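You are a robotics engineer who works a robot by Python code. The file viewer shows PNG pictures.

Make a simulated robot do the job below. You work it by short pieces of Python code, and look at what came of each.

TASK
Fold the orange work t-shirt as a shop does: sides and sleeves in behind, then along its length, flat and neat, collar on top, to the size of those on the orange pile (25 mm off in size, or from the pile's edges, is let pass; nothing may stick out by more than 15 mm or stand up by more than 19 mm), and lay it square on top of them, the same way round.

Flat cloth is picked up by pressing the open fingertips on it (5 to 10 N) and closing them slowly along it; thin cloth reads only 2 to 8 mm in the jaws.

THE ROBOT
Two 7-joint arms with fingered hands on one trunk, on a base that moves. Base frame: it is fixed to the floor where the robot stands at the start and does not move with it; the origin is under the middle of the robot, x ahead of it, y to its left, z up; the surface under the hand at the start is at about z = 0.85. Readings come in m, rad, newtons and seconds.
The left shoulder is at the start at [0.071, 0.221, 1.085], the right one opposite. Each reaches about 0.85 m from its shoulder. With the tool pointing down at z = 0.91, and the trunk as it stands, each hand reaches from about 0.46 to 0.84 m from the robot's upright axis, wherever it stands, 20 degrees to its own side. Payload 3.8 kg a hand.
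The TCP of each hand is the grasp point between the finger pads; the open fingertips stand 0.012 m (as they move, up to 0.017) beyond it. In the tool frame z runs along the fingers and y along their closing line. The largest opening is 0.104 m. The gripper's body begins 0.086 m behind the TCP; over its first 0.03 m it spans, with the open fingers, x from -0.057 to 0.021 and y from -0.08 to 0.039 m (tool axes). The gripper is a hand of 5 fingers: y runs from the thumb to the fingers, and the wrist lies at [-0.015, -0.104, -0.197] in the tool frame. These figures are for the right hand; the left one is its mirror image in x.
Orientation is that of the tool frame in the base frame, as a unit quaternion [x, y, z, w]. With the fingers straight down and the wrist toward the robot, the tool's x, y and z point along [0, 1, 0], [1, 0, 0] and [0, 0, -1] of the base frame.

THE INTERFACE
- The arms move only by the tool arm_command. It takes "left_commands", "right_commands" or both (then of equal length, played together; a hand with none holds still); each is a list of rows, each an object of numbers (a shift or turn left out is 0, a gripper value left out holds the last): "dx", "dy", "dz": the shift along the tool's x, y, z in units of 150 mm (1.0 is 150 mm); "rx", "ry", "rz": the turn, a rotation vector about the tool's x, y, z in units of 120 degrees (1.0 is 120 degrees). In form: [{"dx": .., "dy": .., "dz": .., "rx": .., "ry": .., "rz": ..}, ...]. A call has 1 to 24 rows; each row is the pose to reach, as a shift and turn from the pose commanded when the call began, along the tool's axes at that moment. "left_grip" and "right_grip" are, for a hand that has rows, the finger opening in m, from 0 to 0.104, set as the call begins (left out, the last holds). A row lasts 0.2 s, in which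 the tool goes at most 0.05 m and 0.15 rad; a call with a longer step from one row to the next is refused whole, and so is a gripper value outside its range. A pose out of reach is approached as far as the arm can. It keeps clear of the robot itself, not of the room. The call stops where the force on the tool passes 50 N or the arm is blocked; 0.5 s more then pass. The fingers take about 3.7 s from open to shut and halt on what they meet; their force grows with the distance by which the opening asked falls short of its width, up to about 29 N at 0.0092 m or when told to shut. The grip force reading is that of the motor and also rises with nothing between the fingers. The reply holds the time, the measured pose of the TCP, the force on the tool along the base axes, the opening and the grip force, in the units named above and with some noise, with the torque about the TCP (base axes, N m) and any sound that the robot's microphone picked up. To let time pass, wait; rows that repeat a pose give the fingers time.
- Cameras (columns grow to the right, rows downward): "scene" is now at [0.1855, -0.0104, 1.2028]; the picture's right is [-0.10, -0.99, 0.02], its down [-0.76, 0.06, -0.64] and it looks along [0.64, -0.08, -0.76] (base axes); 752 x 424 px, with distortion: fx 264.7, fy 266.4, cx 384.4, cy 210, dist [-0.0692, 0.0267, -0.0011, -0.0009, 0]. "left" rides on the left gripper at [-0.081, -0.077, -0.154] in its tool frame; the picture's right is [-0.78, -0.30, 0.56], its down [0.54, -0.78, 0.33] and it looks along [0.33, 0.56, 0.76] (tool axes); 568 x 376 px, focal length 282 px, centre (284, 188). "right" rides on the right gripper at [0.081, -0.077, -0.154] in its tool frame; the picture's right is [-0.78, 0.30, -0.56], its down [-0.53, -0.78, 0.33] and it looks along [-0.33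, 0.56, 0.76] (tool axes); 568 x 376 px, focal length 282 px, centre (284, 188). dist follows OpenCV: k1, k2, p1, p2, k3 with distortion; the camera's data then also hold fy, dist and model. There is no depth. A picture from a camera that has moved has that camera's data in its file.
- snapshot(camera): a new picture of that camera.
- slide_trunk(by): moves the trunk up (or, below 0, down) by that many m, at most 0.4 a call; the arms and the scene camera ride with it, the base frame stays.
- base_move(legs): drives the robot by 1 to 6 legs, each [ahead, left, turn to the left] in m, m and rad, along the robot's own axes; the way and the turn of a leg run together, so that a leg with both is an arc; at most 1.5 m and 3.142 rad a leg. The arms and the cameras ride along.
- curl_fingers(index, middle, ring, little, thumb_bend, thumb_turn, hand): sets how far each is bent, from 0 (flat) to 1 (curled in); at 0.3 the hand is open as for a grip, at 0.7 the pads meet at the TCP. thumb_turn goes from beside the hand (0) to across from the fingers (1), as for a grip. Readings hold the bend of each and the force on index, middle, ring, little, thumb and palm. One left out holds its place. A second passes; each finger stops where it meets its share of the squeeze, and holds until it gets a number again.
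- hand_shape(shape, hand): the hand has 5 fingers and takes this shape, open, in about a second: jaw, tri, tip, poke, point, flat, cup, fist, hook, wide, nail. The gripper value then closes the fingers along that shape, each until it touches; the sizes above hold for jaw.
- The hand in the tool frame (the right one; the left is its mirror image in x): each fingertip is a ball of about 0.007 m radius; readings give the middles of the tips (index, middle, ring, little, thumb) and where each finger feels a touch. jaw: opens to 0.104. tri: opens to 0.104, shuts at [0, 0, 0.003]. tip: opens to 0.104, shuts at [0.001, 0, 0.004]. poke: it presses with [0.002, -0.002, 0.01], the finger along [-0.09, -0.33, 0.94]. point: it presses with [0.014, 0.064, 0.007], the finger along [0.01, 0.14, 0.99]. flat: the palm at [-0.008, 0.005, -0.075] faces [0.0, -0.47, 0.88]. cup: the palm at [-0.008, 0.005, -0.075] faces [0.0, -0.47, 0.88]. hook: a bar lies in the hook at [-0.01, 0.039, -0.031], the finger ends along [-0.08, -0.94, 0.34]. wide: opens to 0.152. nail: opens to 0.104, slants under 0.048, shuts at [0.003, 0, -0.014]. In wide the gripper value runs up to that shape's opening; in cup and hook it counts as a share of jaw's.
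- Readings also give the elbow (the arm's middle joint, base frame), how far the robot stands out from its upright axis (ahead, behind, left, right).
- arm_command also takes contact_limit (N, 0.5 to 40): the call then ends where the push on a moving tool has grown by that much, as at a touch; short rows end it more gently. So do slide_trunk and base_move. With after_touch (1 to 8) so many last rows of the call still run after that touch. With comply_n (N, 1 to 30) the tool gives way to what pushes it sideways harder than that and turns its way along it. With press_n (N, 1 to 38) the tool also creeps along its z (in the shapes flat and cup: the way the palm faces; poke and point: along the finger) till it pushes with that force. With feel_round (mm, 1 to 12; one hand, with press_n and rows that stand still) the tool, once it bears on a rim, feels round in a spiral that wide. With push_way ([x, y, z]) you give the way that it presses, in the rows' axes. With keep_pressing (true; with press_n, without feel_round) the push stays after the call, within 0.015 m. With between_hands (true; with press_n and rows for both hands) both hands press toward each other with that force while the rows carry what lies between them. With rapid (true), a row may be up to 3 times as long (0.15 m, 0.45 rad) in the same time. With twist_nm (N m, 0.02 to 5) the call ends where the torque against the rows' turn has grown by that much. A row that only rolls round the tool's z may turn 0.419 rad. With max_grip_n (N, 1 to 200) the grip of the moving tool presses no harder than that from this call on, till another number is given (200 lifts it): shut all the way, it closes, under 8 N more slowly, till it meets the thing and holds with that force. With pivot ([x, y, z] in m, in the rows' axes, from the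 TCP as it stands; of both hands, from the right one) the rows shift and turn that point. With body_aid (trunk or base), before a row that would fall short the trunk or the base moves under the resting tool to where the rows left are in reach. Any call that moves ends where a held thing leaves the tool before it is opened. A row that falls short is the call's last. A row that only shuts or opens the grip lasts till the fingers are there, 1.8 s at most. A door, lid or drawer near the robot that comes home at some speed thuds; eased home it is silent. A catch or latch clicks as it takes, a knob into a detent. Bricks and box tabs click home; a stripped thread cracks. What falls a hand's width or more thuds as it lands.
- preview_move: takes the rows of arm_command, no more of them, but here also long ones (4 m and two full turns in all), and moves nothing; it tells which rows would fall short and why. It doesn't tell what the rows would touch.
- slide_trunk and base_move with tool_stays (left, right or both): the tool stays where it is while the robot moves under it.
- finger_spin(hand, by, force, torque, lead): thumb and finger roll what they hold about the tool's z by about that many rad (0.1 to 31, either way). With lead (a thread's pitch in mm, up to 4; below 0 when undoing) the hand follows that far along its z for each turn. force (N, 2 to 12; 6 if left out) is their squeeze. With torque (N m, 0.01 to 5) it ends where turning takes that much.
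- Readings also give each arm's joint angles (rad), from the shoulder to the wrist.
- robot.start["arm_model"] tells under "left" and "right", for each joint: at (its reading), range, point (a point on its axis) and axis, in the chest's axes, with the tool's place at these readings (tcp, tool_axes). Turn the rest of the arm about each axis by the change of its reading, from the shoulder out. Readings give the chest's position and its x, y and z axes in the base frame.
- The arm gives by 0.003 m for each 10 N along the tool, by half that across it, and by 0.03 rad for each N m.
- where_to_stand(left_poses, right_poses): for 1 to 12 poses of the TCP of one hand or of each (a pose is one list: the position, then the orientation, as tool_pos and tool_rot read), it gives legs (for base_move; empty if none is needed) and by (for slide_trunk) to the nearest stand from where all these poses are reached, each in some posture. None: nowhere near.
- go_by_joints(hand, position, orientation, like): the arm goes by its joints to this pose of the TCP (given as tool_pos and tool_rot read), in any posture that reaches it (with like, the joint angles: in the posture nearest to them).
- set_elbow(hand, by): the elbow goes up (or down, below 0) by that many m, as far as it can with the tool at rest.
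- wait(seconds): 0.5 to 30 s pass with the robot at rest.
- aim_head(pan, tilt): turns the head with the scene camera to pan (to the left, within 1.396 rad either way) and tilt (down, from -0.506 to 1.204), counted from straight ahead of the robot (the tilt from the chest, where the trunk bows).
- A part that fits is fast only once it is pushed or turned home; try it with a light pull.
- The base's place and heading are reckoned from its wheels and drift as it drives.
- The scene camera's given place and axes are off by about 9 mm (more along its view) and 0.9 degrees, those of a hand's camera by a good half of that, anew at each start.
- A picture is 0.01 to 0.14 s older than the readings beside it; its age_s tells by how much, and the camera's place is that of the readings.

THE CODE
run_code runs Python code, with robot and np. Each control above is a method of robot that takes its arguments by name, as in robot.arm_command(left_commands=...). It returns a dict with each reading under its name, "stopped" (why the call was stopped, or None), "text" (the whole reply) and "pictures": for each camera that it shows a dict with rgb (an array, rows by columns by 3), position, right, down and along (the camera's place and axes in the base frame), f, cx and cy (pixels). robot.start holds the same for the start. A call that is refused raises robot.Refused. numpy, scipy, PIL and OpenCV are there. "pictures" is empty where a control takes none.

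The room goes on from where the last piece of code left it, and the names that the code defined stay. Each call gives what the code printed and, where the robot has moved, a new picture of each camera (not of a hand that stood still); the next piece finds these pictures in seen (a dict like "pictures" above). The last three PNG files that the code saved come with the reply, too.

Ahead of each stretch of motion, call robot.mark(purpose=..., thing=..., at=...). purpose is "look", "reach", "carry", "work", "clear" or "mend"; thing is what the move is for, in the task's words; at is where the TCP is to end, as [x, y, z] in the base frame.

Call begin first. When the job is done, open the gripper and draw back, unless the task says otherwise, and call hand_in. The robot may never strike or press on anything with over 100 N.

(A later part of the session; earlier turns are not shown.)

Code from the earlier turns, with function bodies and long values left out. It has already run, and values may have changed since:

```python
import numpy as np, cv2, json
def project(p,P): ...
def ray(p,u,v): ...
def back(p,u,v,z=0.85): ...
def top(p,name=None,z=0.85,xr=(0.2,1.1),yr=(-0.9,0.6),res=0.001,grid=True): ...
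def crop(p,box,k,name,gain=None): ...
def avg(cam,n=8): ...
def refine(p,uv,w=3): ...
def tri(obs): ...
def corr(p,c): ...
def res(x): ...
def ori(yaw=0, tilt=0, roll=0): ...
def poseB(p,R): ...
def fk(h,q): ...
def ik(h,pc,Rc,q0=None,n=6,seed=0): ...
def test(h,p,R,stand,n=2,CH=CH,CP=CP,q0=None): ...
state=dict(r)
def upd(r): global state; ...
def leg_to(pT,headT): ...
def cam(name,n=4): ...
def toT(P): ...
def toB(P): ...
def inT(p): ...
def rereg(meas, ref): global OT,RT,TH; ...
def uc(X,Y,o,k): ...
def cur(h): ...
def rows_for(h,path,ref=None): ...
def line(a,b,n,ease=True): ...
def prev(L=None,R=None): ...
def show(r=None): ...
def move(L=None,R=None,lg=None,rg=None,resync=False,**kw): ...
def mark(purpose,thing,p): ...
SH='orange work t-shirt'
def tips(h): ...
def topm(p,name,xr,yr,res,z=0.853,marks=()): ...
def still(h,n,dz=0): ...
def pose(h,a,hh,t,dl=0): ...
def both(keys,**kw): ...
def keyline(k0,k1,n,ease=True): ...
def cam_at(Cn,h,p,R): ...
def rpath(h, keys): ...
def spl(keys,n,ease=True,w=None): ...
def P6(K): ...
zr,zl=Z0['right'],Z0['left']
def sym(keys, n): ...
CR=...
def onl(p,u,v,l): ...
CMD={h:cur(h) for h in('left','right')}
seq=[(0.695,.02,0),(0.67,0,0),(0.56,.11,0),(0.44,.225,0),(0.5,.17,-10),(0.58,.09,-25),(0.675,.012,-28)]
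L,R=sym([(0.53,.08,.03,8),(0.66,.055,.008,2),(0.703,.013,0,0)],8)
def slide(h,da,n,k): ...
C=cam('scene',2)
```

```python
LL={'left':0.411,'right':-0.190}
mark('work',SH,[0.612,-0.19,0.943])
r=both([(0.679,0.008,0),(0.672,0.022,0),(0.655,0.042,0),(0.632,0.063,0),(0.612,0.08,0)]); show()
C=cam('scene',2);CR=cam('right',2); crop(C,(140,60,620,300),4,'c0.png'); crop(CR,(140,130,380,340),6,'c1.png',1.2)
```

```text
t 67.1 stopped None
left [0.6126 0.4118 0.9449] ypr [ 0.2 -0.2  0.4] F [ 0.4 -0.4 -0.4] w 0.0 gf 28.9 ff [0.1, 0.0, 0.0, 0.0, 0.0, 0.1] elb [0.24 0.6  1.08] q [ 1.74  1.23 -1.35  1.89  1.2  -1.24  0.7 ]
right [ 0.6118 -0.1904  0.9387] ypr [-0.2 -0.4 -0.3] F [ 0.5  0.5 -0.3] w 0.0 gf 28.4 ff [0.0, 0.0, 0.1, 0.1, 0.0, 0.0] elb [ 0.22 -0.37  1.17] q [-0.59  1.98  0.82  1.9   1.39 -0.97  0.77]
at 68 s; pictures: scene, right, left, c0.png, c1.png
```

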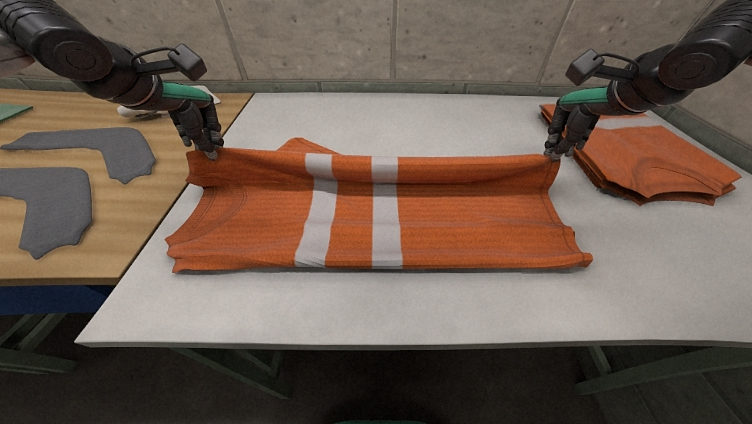

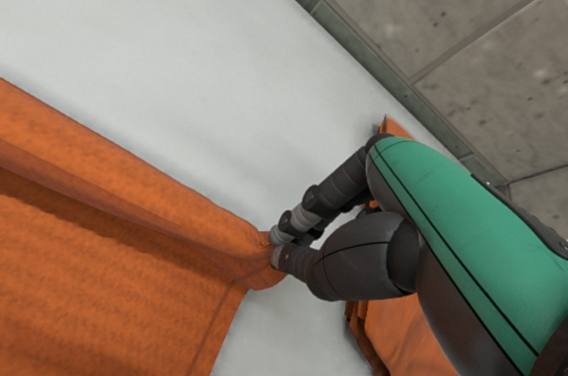

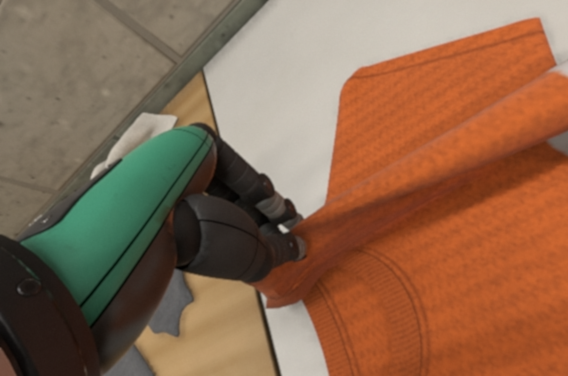

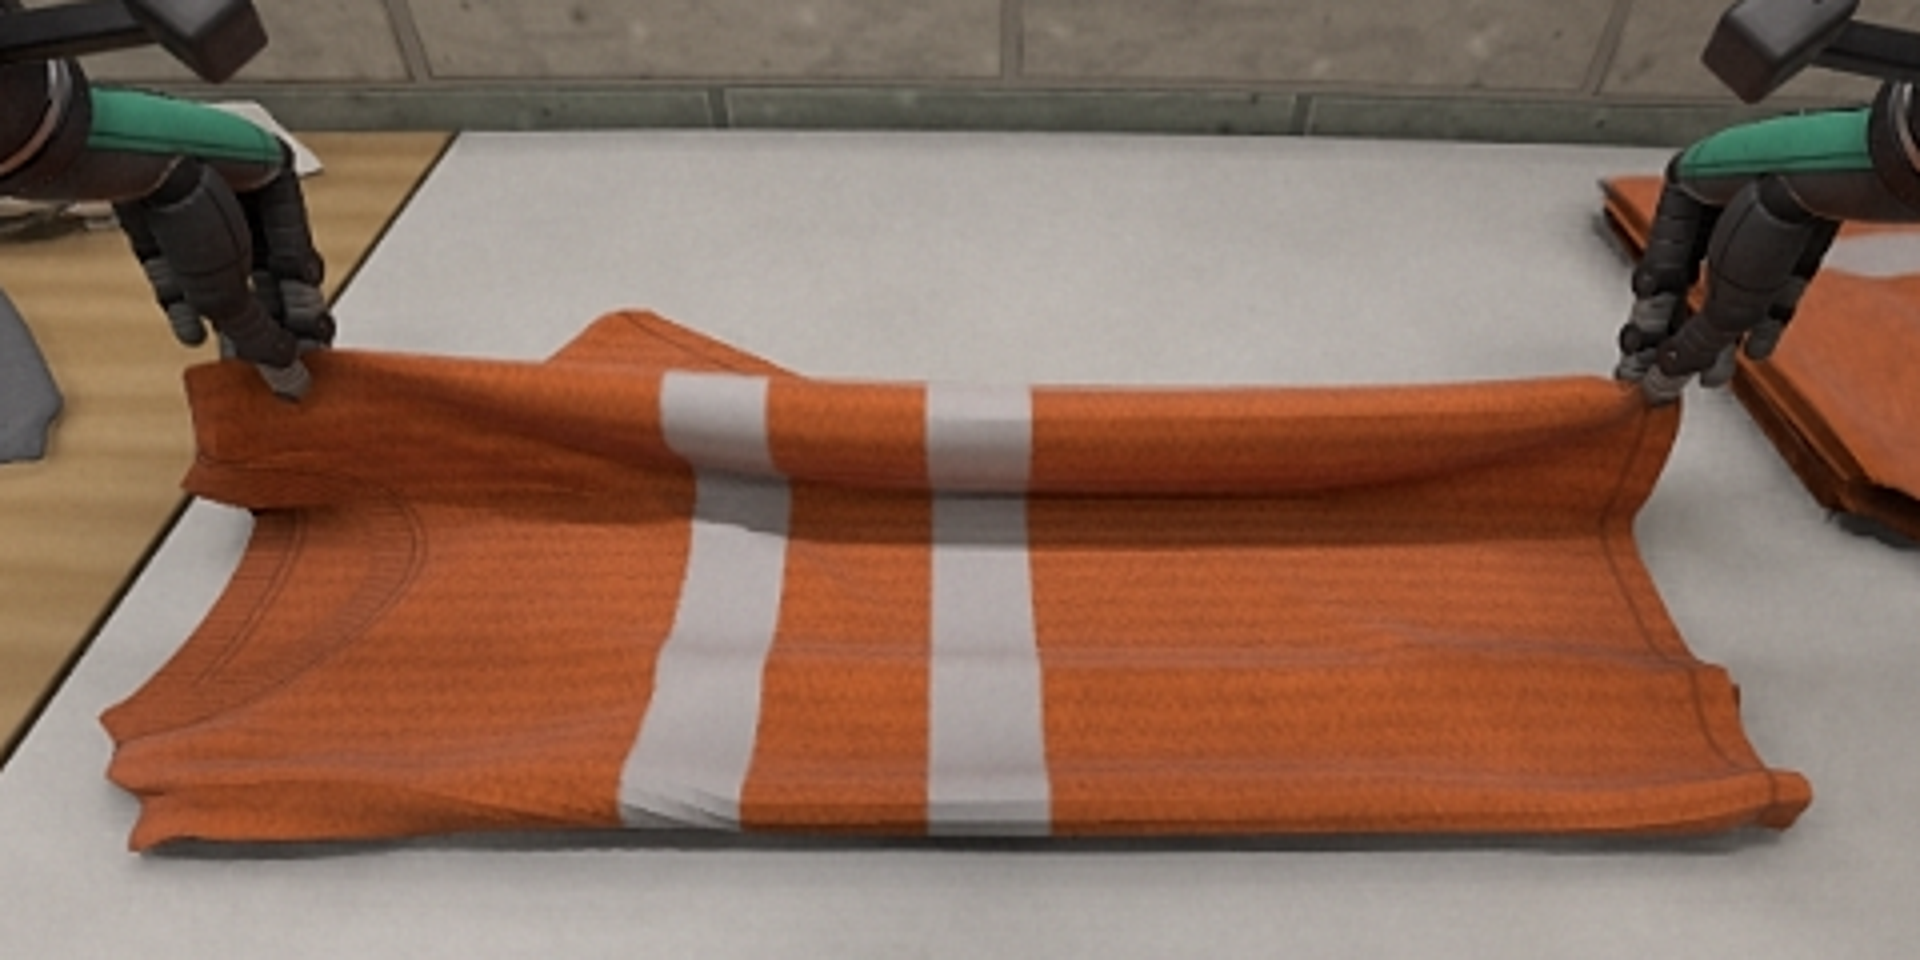

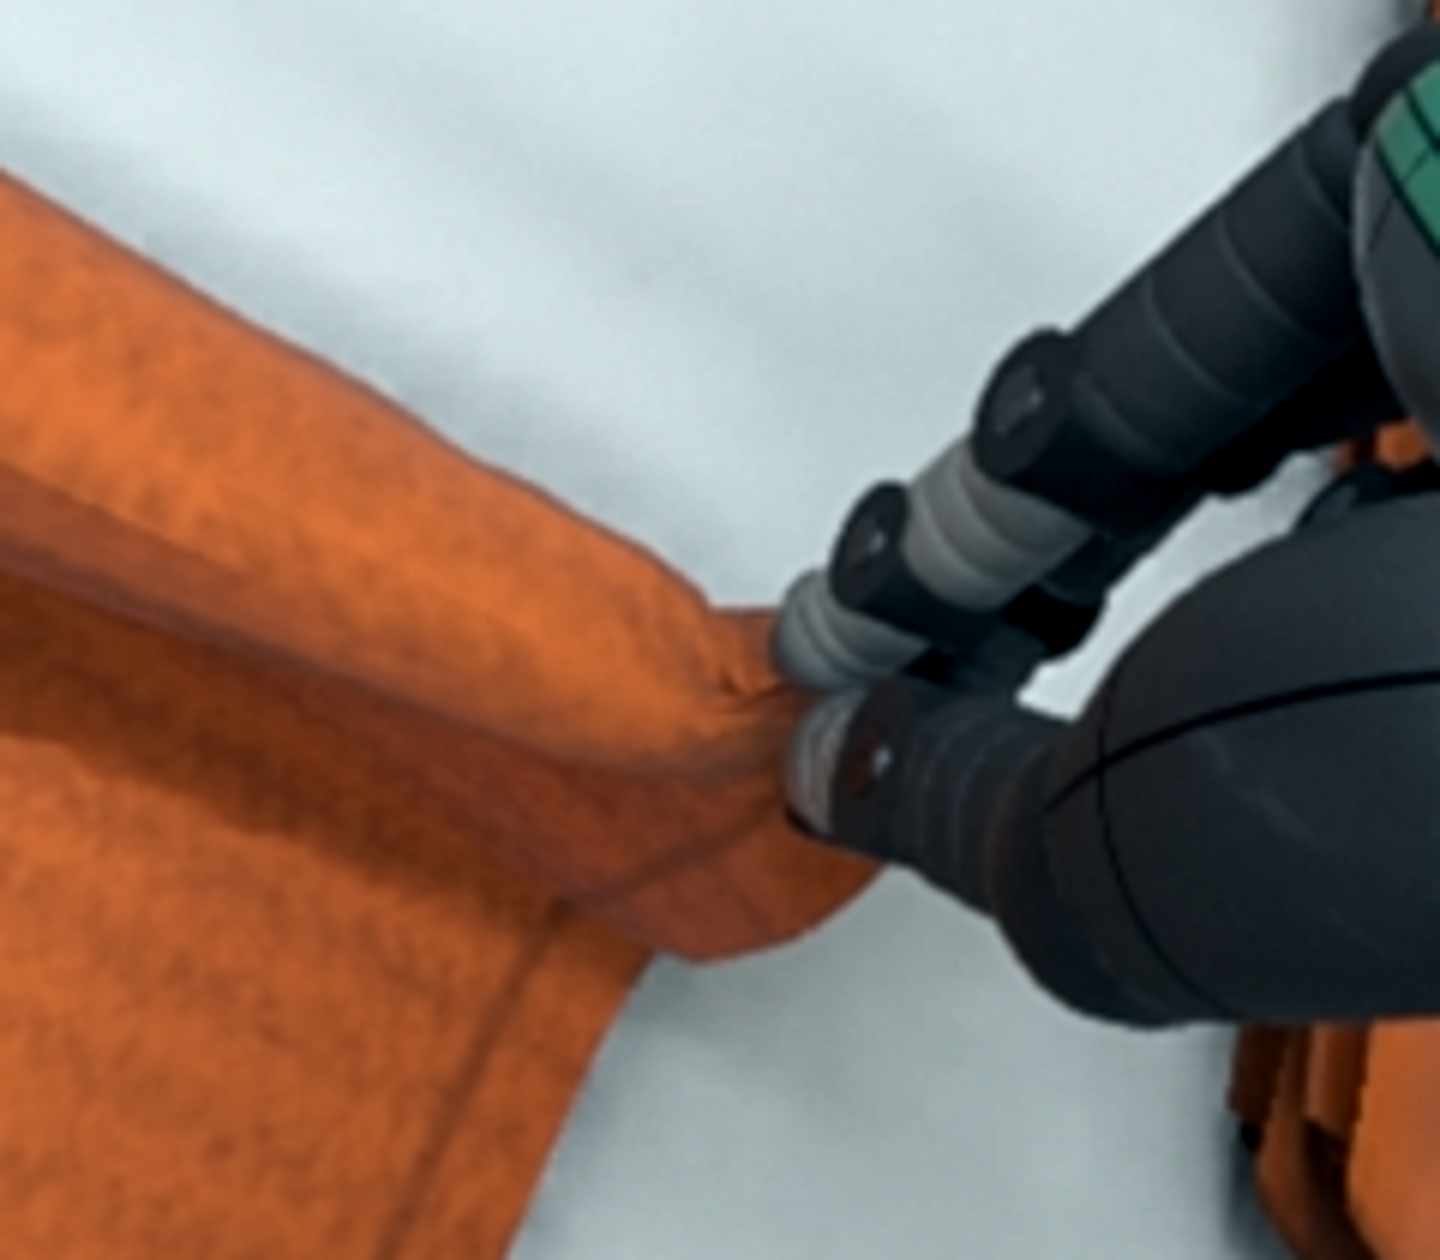

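```python
mark('work',SH,[0.447,-0.192,1.098])
L,R=sym([(0.612,.08,0,0),(0.54,.15,0.002,0),(0.447,.235,0.002,0)],12); t=prev(L,R); print(t)
if t.startswith('every'):
    r=move(L,R); show()
    C=cam('scene',2); crop(C,(20,20,740,320),2,'c0.png')
```

```text
every row is in reach
left fingertips at the last pose, as now bent (base frame): [[0.568, 0.221, 1.1], [0.573, 0.239, 1.1], [0.576, 0.254, 1.105], [0.583, 0.268, 1.117], [0.557, 0.232, 1.101]]
right fingertips at the last pose, as now bent (base frame): [[0.357, -0.332, 1.094], [0.351, -0.346, 1.094], [0.341, -0.363, 1.099], [0.338, -0.377, 1.111], [0.344, -0.334, 1.095]]
t 70.8 stopped None
left [0.4471 0.4133 1.1042] ypr [ 0.1 -0.   0. ] F [ 0.3 -0.6 -0.5] w 0.0 gf 28.2 ff [0.1, 0.0, 0.0, 0.1, 0.0, 0.0] elb [0.16 0.62 1.11] q [ 1.99  1.49 -1.    2.22  1.62 -1.69  0.73]
right [ 0.4483 -0.1909  1.0983] ypr [ 0.1 -0.3  0. ] F [ 0.6  0.8 -0.2] w 0.0 gf 29.2 ff [0.0, 0.0, 0.0, 0.1, 0.0, 0.1] elb [ 0.14 -0.4   1.12] q [-0.08  1.64  1.02  2.23  1.65 -1.62  0.72]
at 72 s; pictures: scene, right, left, c0.png
```

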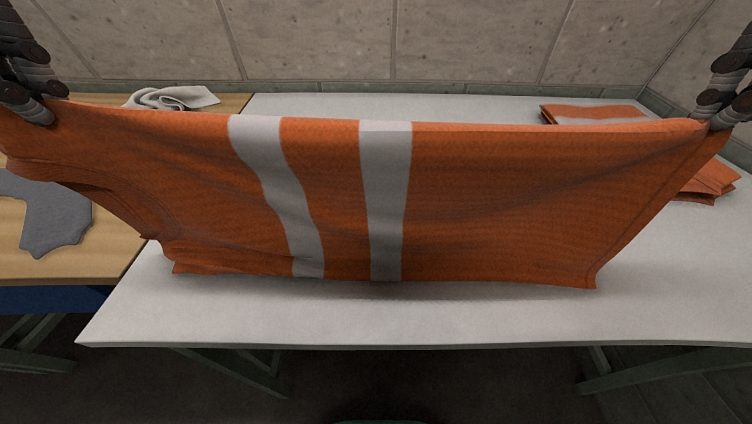

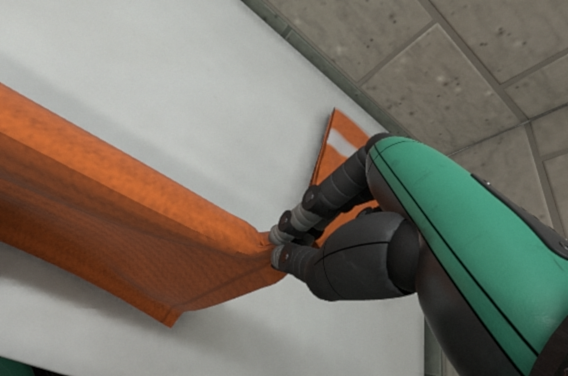

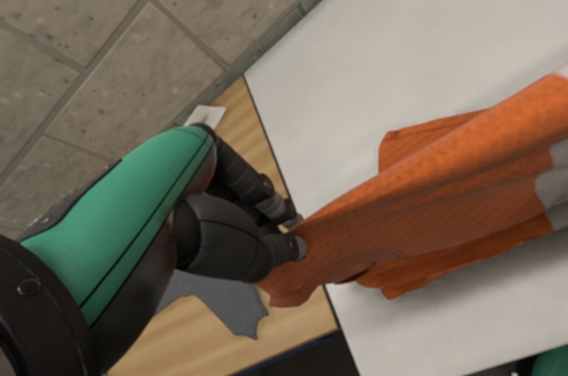

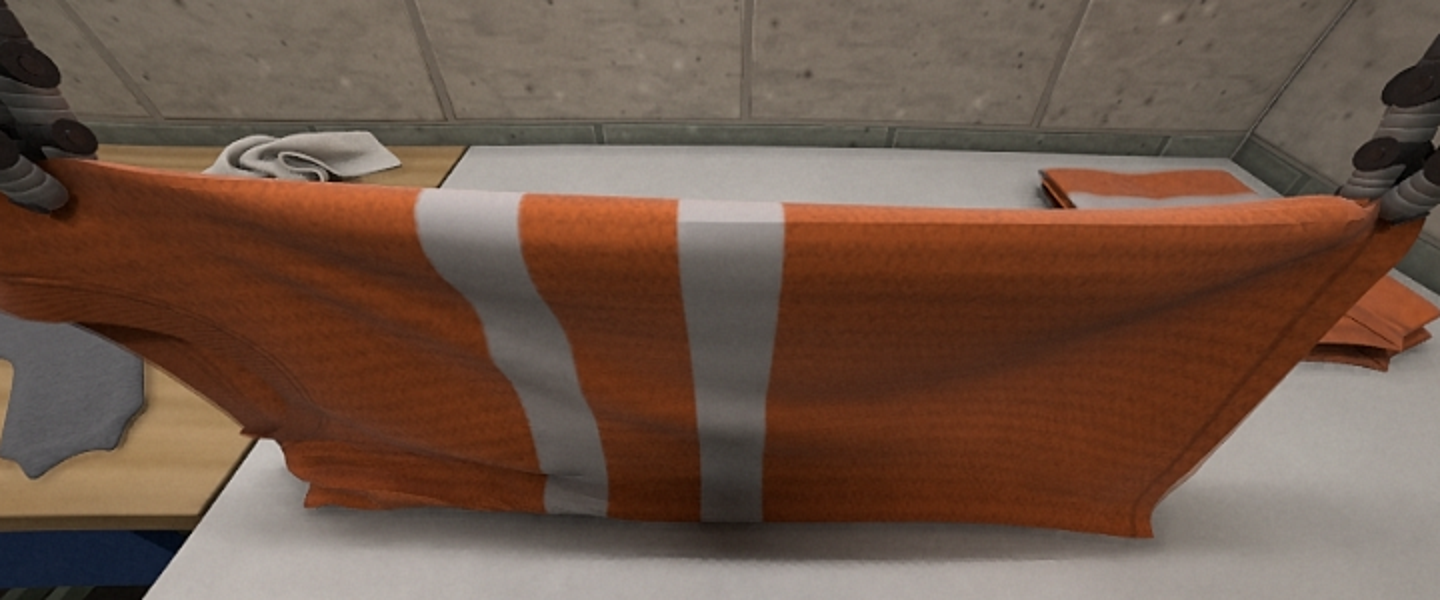

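```python
CL=cam('left',2);CR=cam('right',2)
for uv in[(388,130),(378,170),(478,112),(388,298)]: print(back(CL,*uv,z=0.855).round(3))
for uv in[(172,272),(300,277),(385,281),(596,289)]: print(back(C,*uv,z=0.86).round(3))
crop(CL,(240,60,568,320),5,'c0.png',1.2)
```

```text
[0.637 0.31  0.855]
[0.585 0.355 0.855]
[0.581 0.207 0.855]
[0.419 0.429 0.855]
[0.415 0.423 0.86 ]
[0.411 0.228 0.86 ]
[0.405 0.105 0.86 ]
[ 0.39  -0.204  0.86 ]
at 72 s; pictures: c0.png
```

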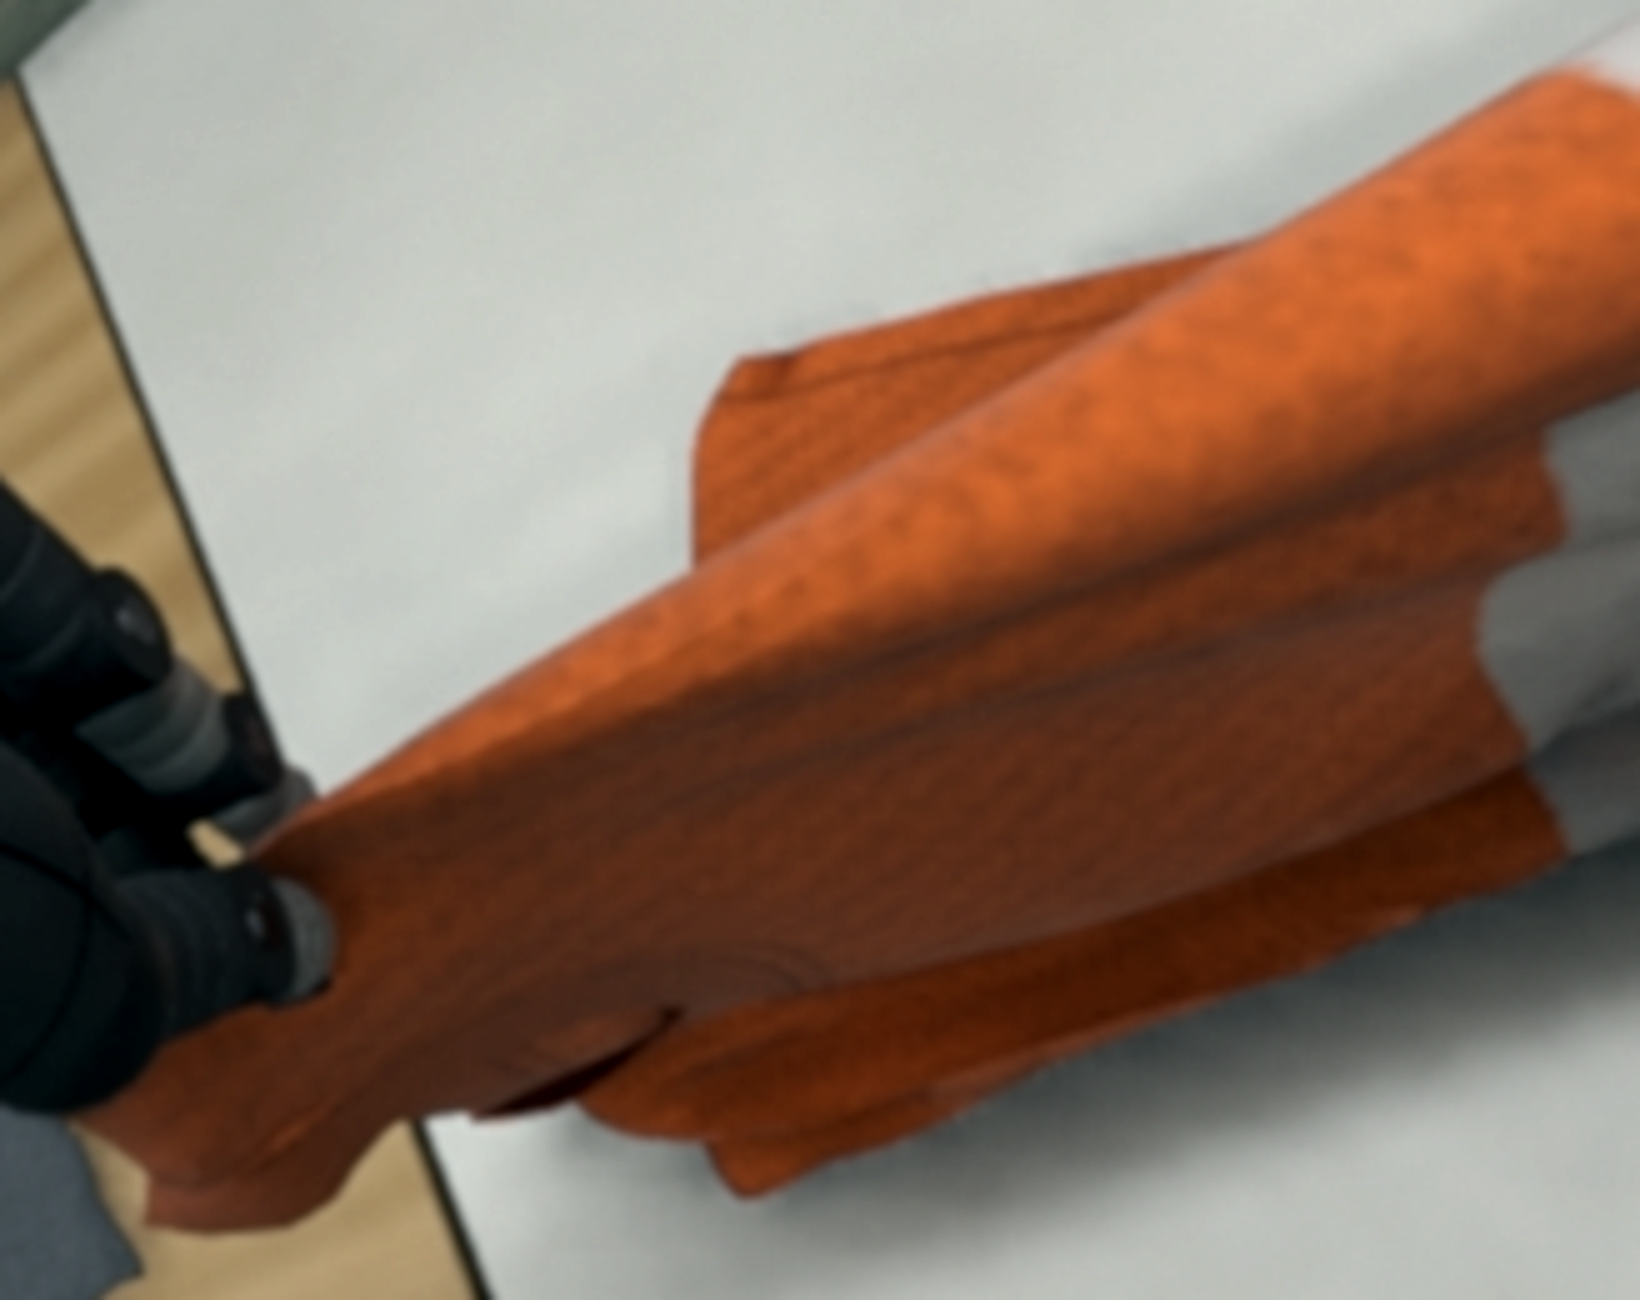

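```python
KL=[(0.447,.413,zl+.235,0,0,0),(0.482,.413,zl+.213,0,-4,0),(0.545,.413,zl+.152,0,-14,0),(0.61,.412,zl+.087,0,-23,0),(0.66,.412,zl+.036,0,-27,0),(0.686,.412,zl+.012,0,-27,0)]
KR=[(0.447,-.192,zr+.235,0,0,0),(0.474,-.190,zr+.218,0,-4,0),(0.515,-.178,zr+.188,-3,-13,0),(0.55,-.157,zr+.162,-6,-22,0),(0.572,-.138,zr+.144,-9,-28,0),(0.582,-.13,zr+.135,-10,-30,0)]
def spl2(KL,KR,n,ease=True):
    K=np.hstack([KL,KR]); w=np.array([1,1,1,.002,.002,.002]*2); X=spl(K,n,ease,w); return P6(X[:,:6]),P6(X[:,6:])
L,R=spl2(KL,KR,20); print([round(np.linalg.norm(a[0]-b[0]),3) for a,b in zip(L,R)]); t=prev(L,R); print(t)
if t.startswith('every'):
    mark('work',SH,L[-1][0]); r=move(L,R); show()
    C=cam('scene',2); crop(C,(140,60,620,300),4,'c0.png')
```

```text
[np.float64(0.605), np.float64(0.604), np.float64(0.604), np.float64(0.603), np.float64(0.601), np.float64(0.599), np.float64(0.597), np.float64(0.594), np.float64(0.591), np.float64(0.588), np.float64(0.584), np.float64(0.58), np.float64(0.576), np.float64(0.573), np.float64(0.57), np.float64(0.568), np.float64(0.566), np.float64(0.565), np.float64(0.564), np.float64(0.564)]
every row is in reach
left fingertips at the last pose, as now bent (base frame): [[0.788, 0.135, 0.875], [0.793, 0.153, 0.876], [0.798, 0.167, 0.882], [0.81, 0.179, 0.891], [0.778, 0.145, 0.883]]
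right fingertips at the last pose, as now bent (base frame): [[0.503, -0.322, 0.992], [0.495, -0.334, 0.992], [0.485, -0.351, 0.998], [0.484, -0.367, 1.008], [0.492, -0.323, 0.998]]
t 76.5 stopped None
left [0.6863 0.4113 0.8813] ypr [ -0.4 -27.2  -0.4] F [-0.1 -0.5 -0.3] w 0.0 gf 28.6 ff [0.0, 0.0, 0.1, 0.1, 0.0, 0.0] elb [0.36 0.49 1.08] q [ 1.74  0.66 -1.41  0.95  1.42 -1.49  0.28]
right [ 0.5828 -0.1292  0.9974] ypr [ -9.9 -30.    0.1] F [-0.2  0.2 -0.5] w 0.0 gf 29.0 ff [0.0, 0.0, 0.0, 0.0, 0.1, 0.1] elb [ 0.3  -0.3   1.22] q [-0.65  2.36  0.96  1.5   1.97 -1.45  0.74]
at 77 s; pictures: scene, right, left, c0.png
```

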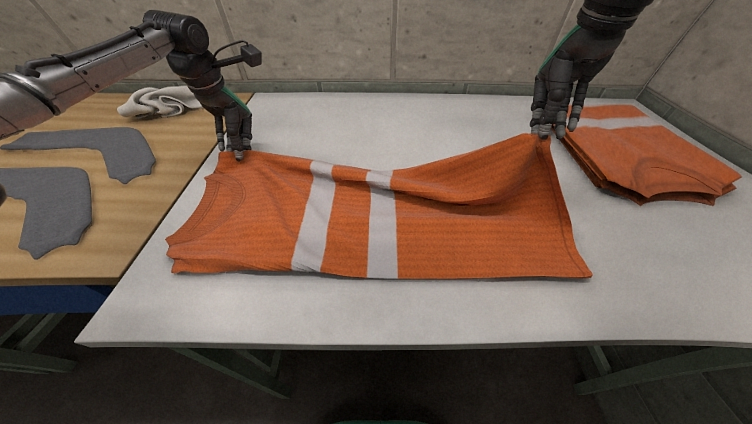

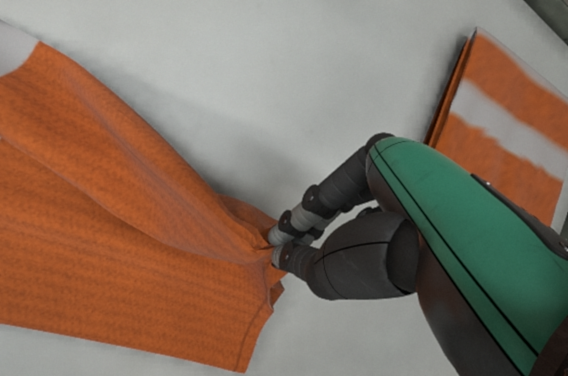

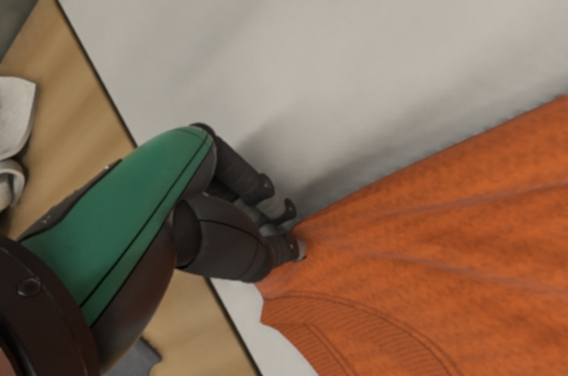

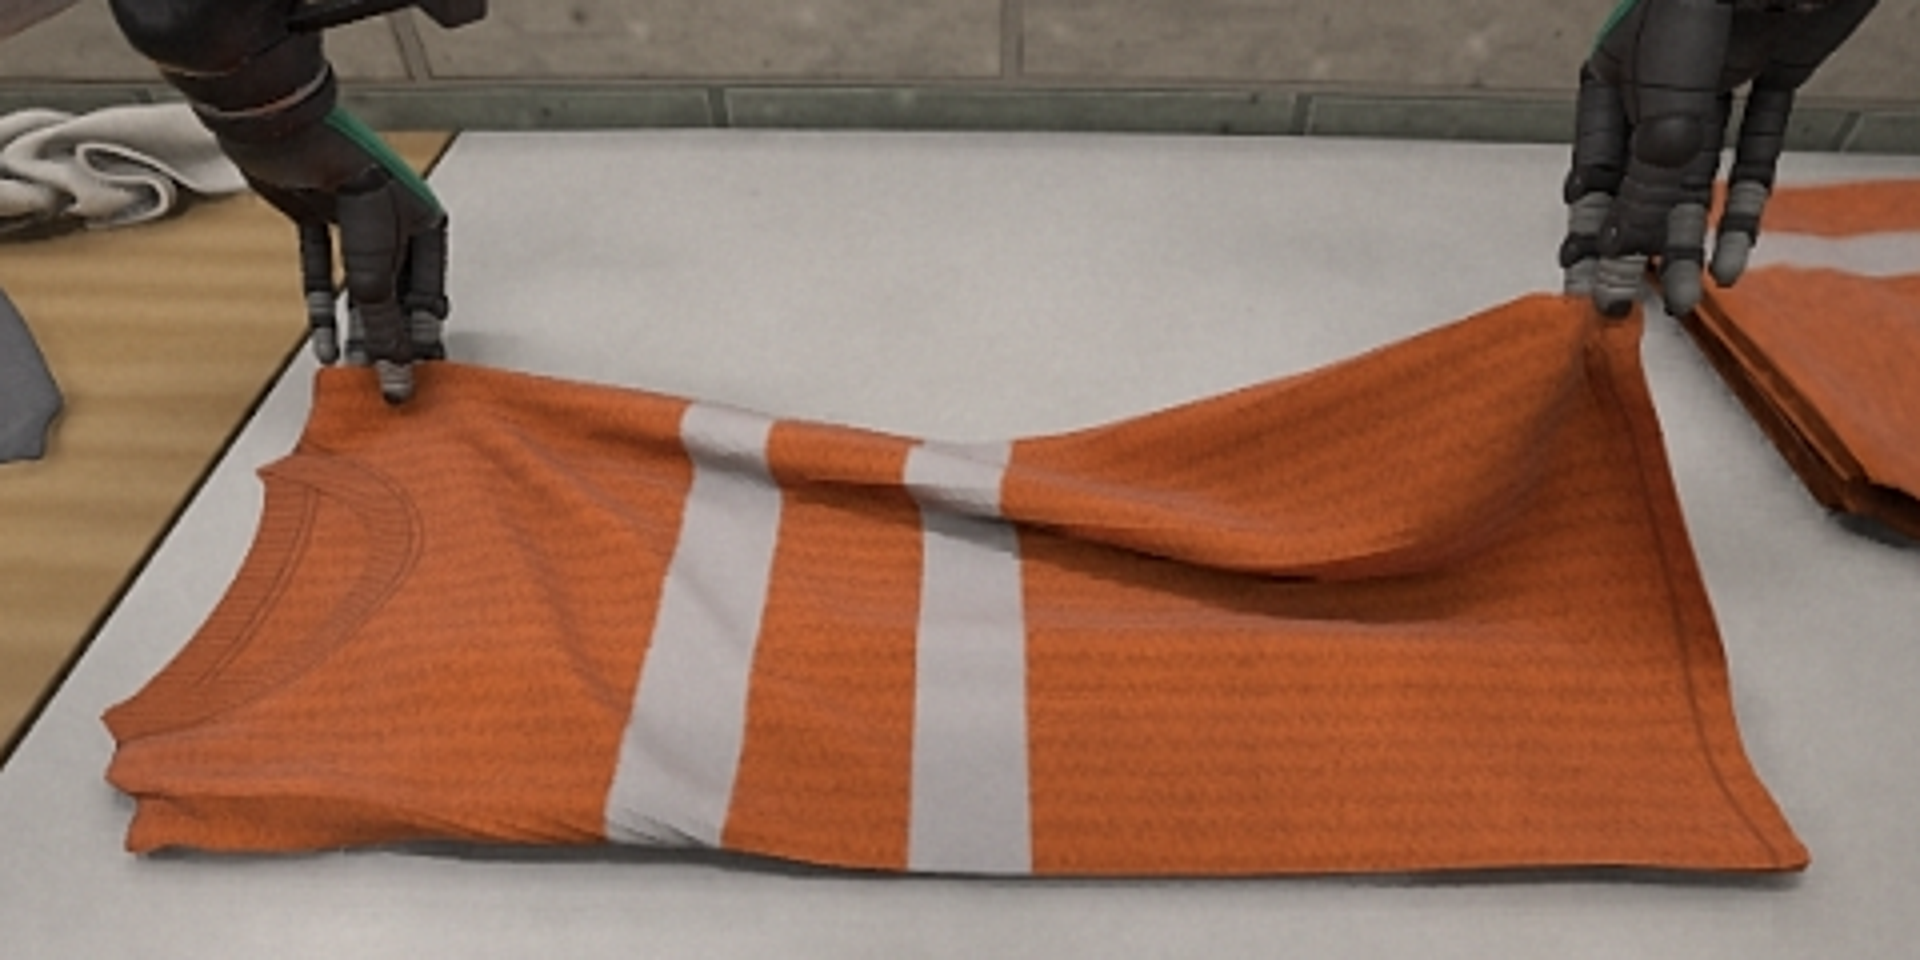

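```python
CR=cam('right',2); crop(CR,(130,130,370,376),6,'c0.png',1.2); top(C,'t0.png',z=0.857,xr=(0.3,0.9),yr=(-0.4,0.6),res=0.0007)
print(back(CR,284,290,z=0.857).round(3))
```

```text
[ 0.509 -0.224  0.857]
at 77 s; pictures: c0.png, t0.png
```

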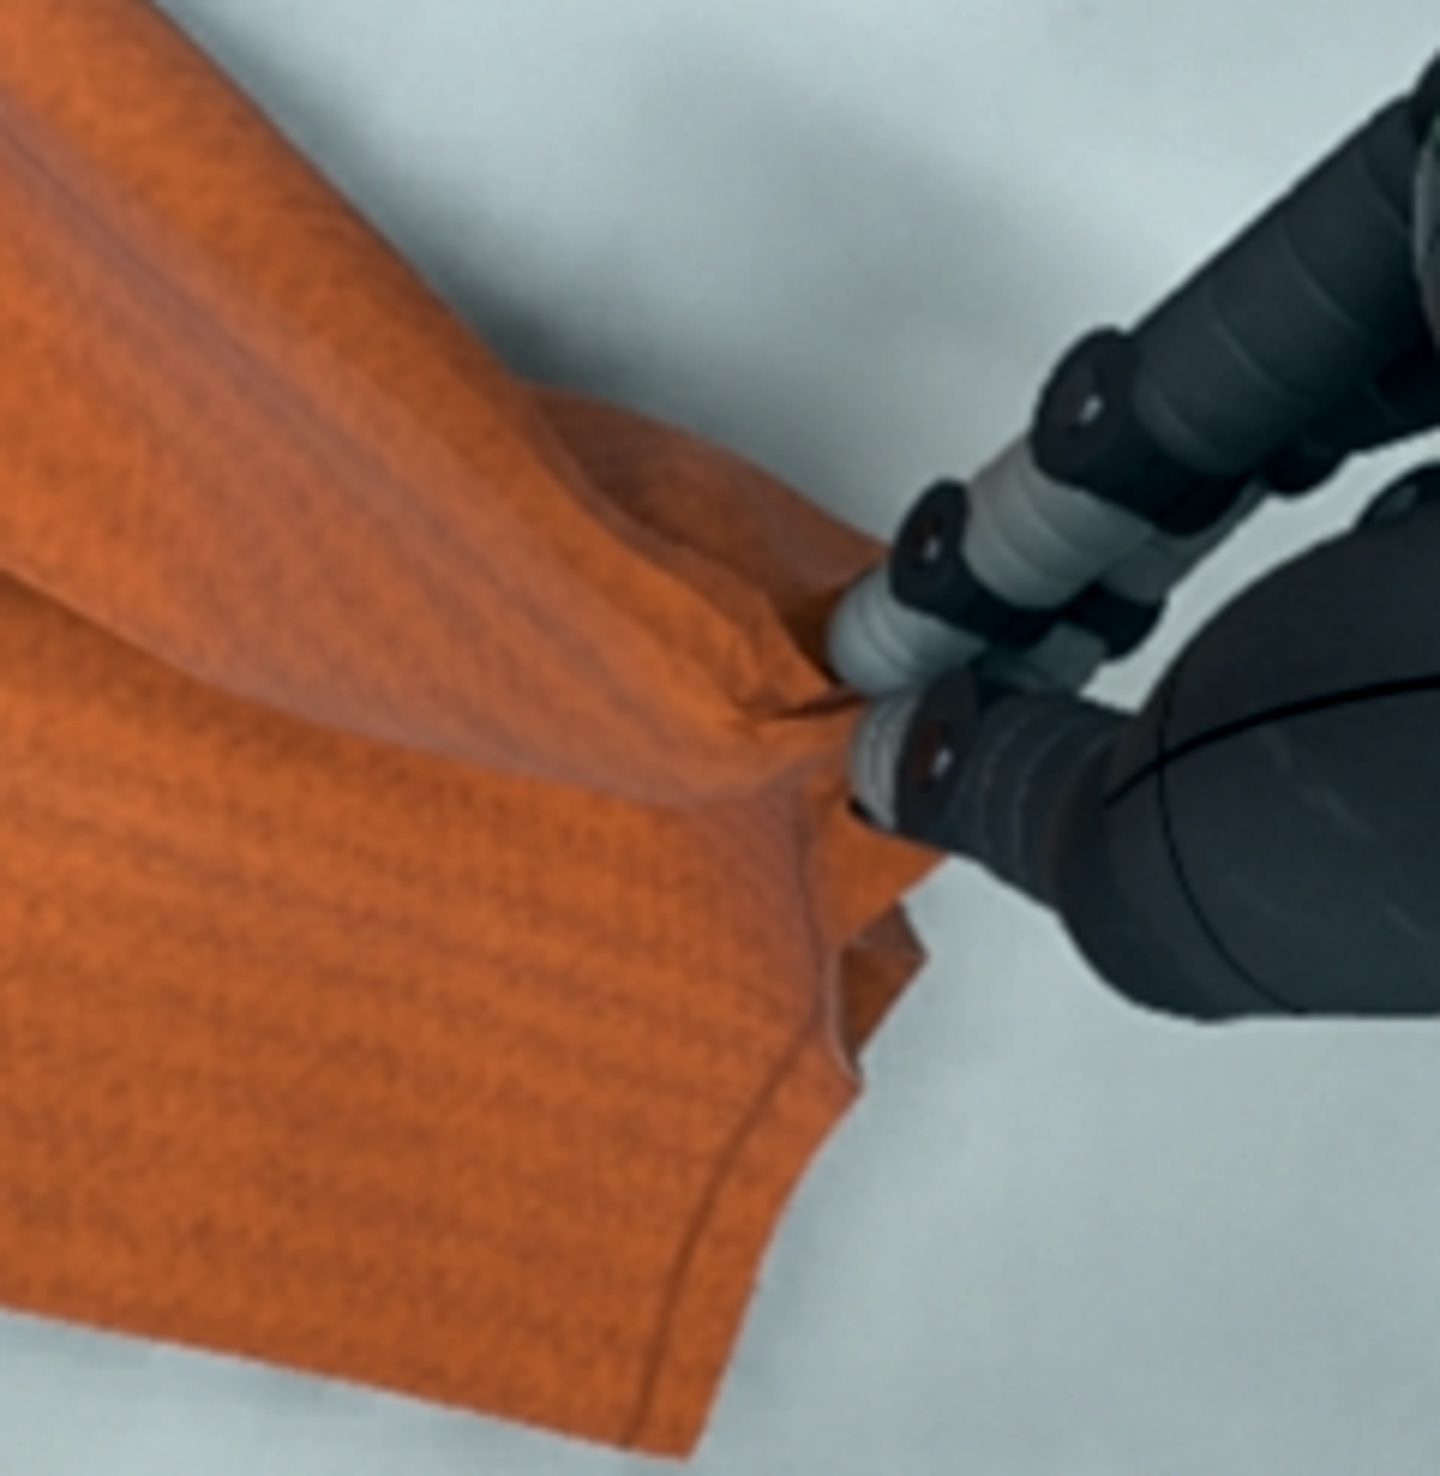

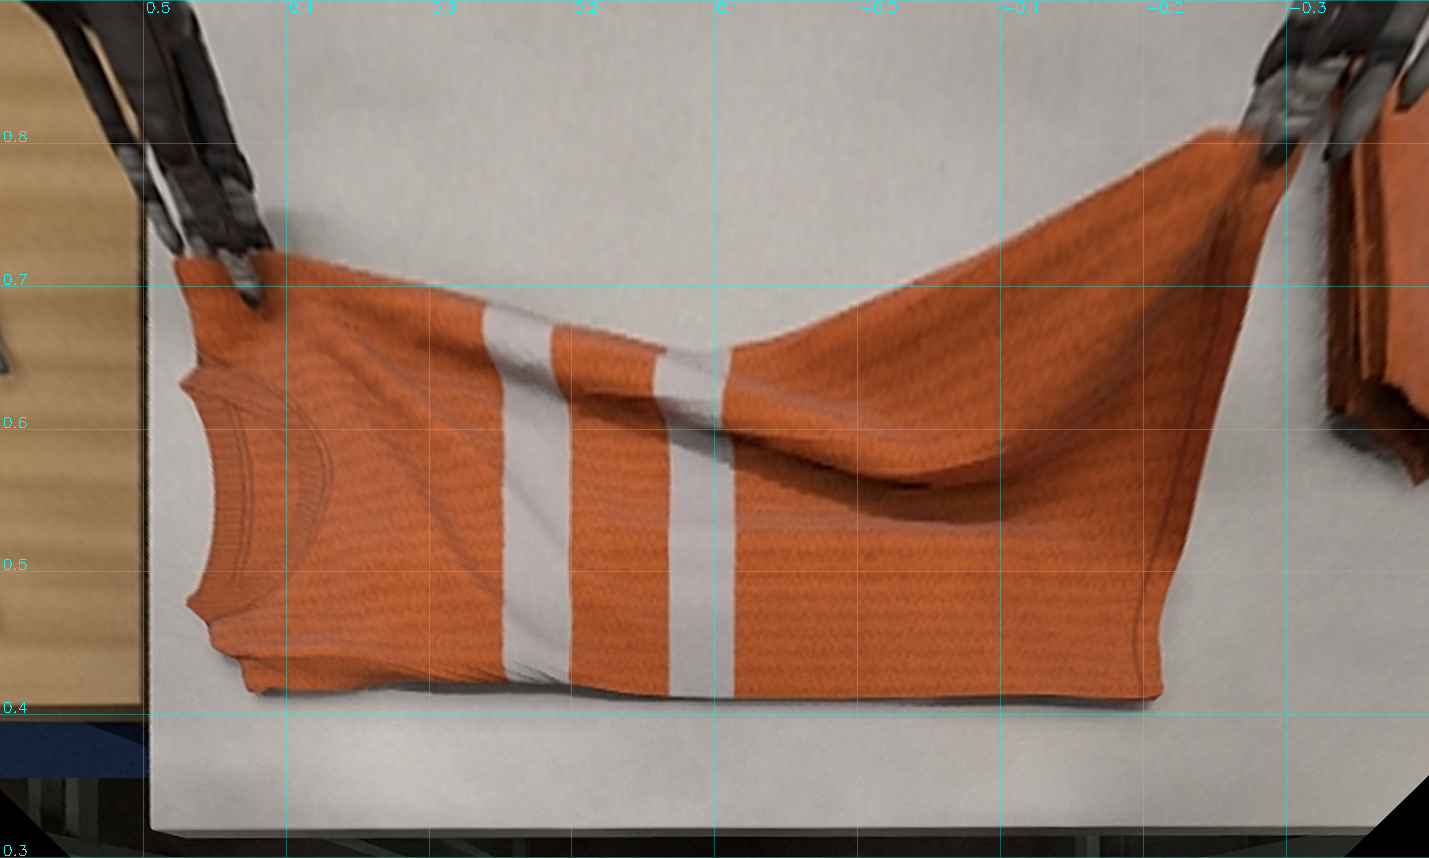

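```python
P=P6(spl([(0.582,-.13,zr+.135,-10,-30,0),(0.622,-.141,zr+.108,-12,-30,0),(0.652,-.155,zr+.078,-12,-29,0),(0.671,-.171,zr+.051,-9,-28,0),(0.682,-.185,zr+.028,-4,-27,0),(0.687,-.193,zr+.011,0,-26,0)],14)); t=prev(R=P); print(t)
if t.startswith('every'):
    mark('work',SH,P[-1][0]); r=move(R=P); show()
    C=cam('scene',2);CR=cam('right',2); crop(C,(140,60,620,300),4,'c0.png'); top(C,'t0.png',z=0.86,xr=(0.3,0.9),yr=(-0.4,0.6),res=0.0007)
```

```text
every row is in reach
right fingertips at the last pose, as now bent (base frame): [[0.579, -0.418, 0.867], [0.572, -0.431, 0.868], [0.564, -0.45, 0.874], [0.566, -0.465, 0.884], [0.567, -0.421, 0.874]]
t 80.2 stopped None
left [0.6861 0.4114 0.8815] ypr [ -0.3 -27.1  -0.3] F [ 0.  -0.4  0. ] w 0.0 gf 28.7 ff [0.1, 0.0, 0.0, 0.0, 0.0, 0.1] elb [0.36 0.49 1.08] q [ 1.74  0.66 -1.41  0.95  1.42 -1.49  0.28]
right [ 0.6871 -0.1922  0.8739] ypr [  0.  -26.2  -0.1] F [0.  0.4 0. ] w 0.0 gf 28.7 ff [0.1, 0.1, 0.0, 0.0, 0.1, 0.0] elb [ 0.36 -0.26  1.15] q [-1.04  2.52  0.96  0.97  1.98 -1.2   0.25]
at 80 s; pictures: scene, right, c0.png, t0.png
```

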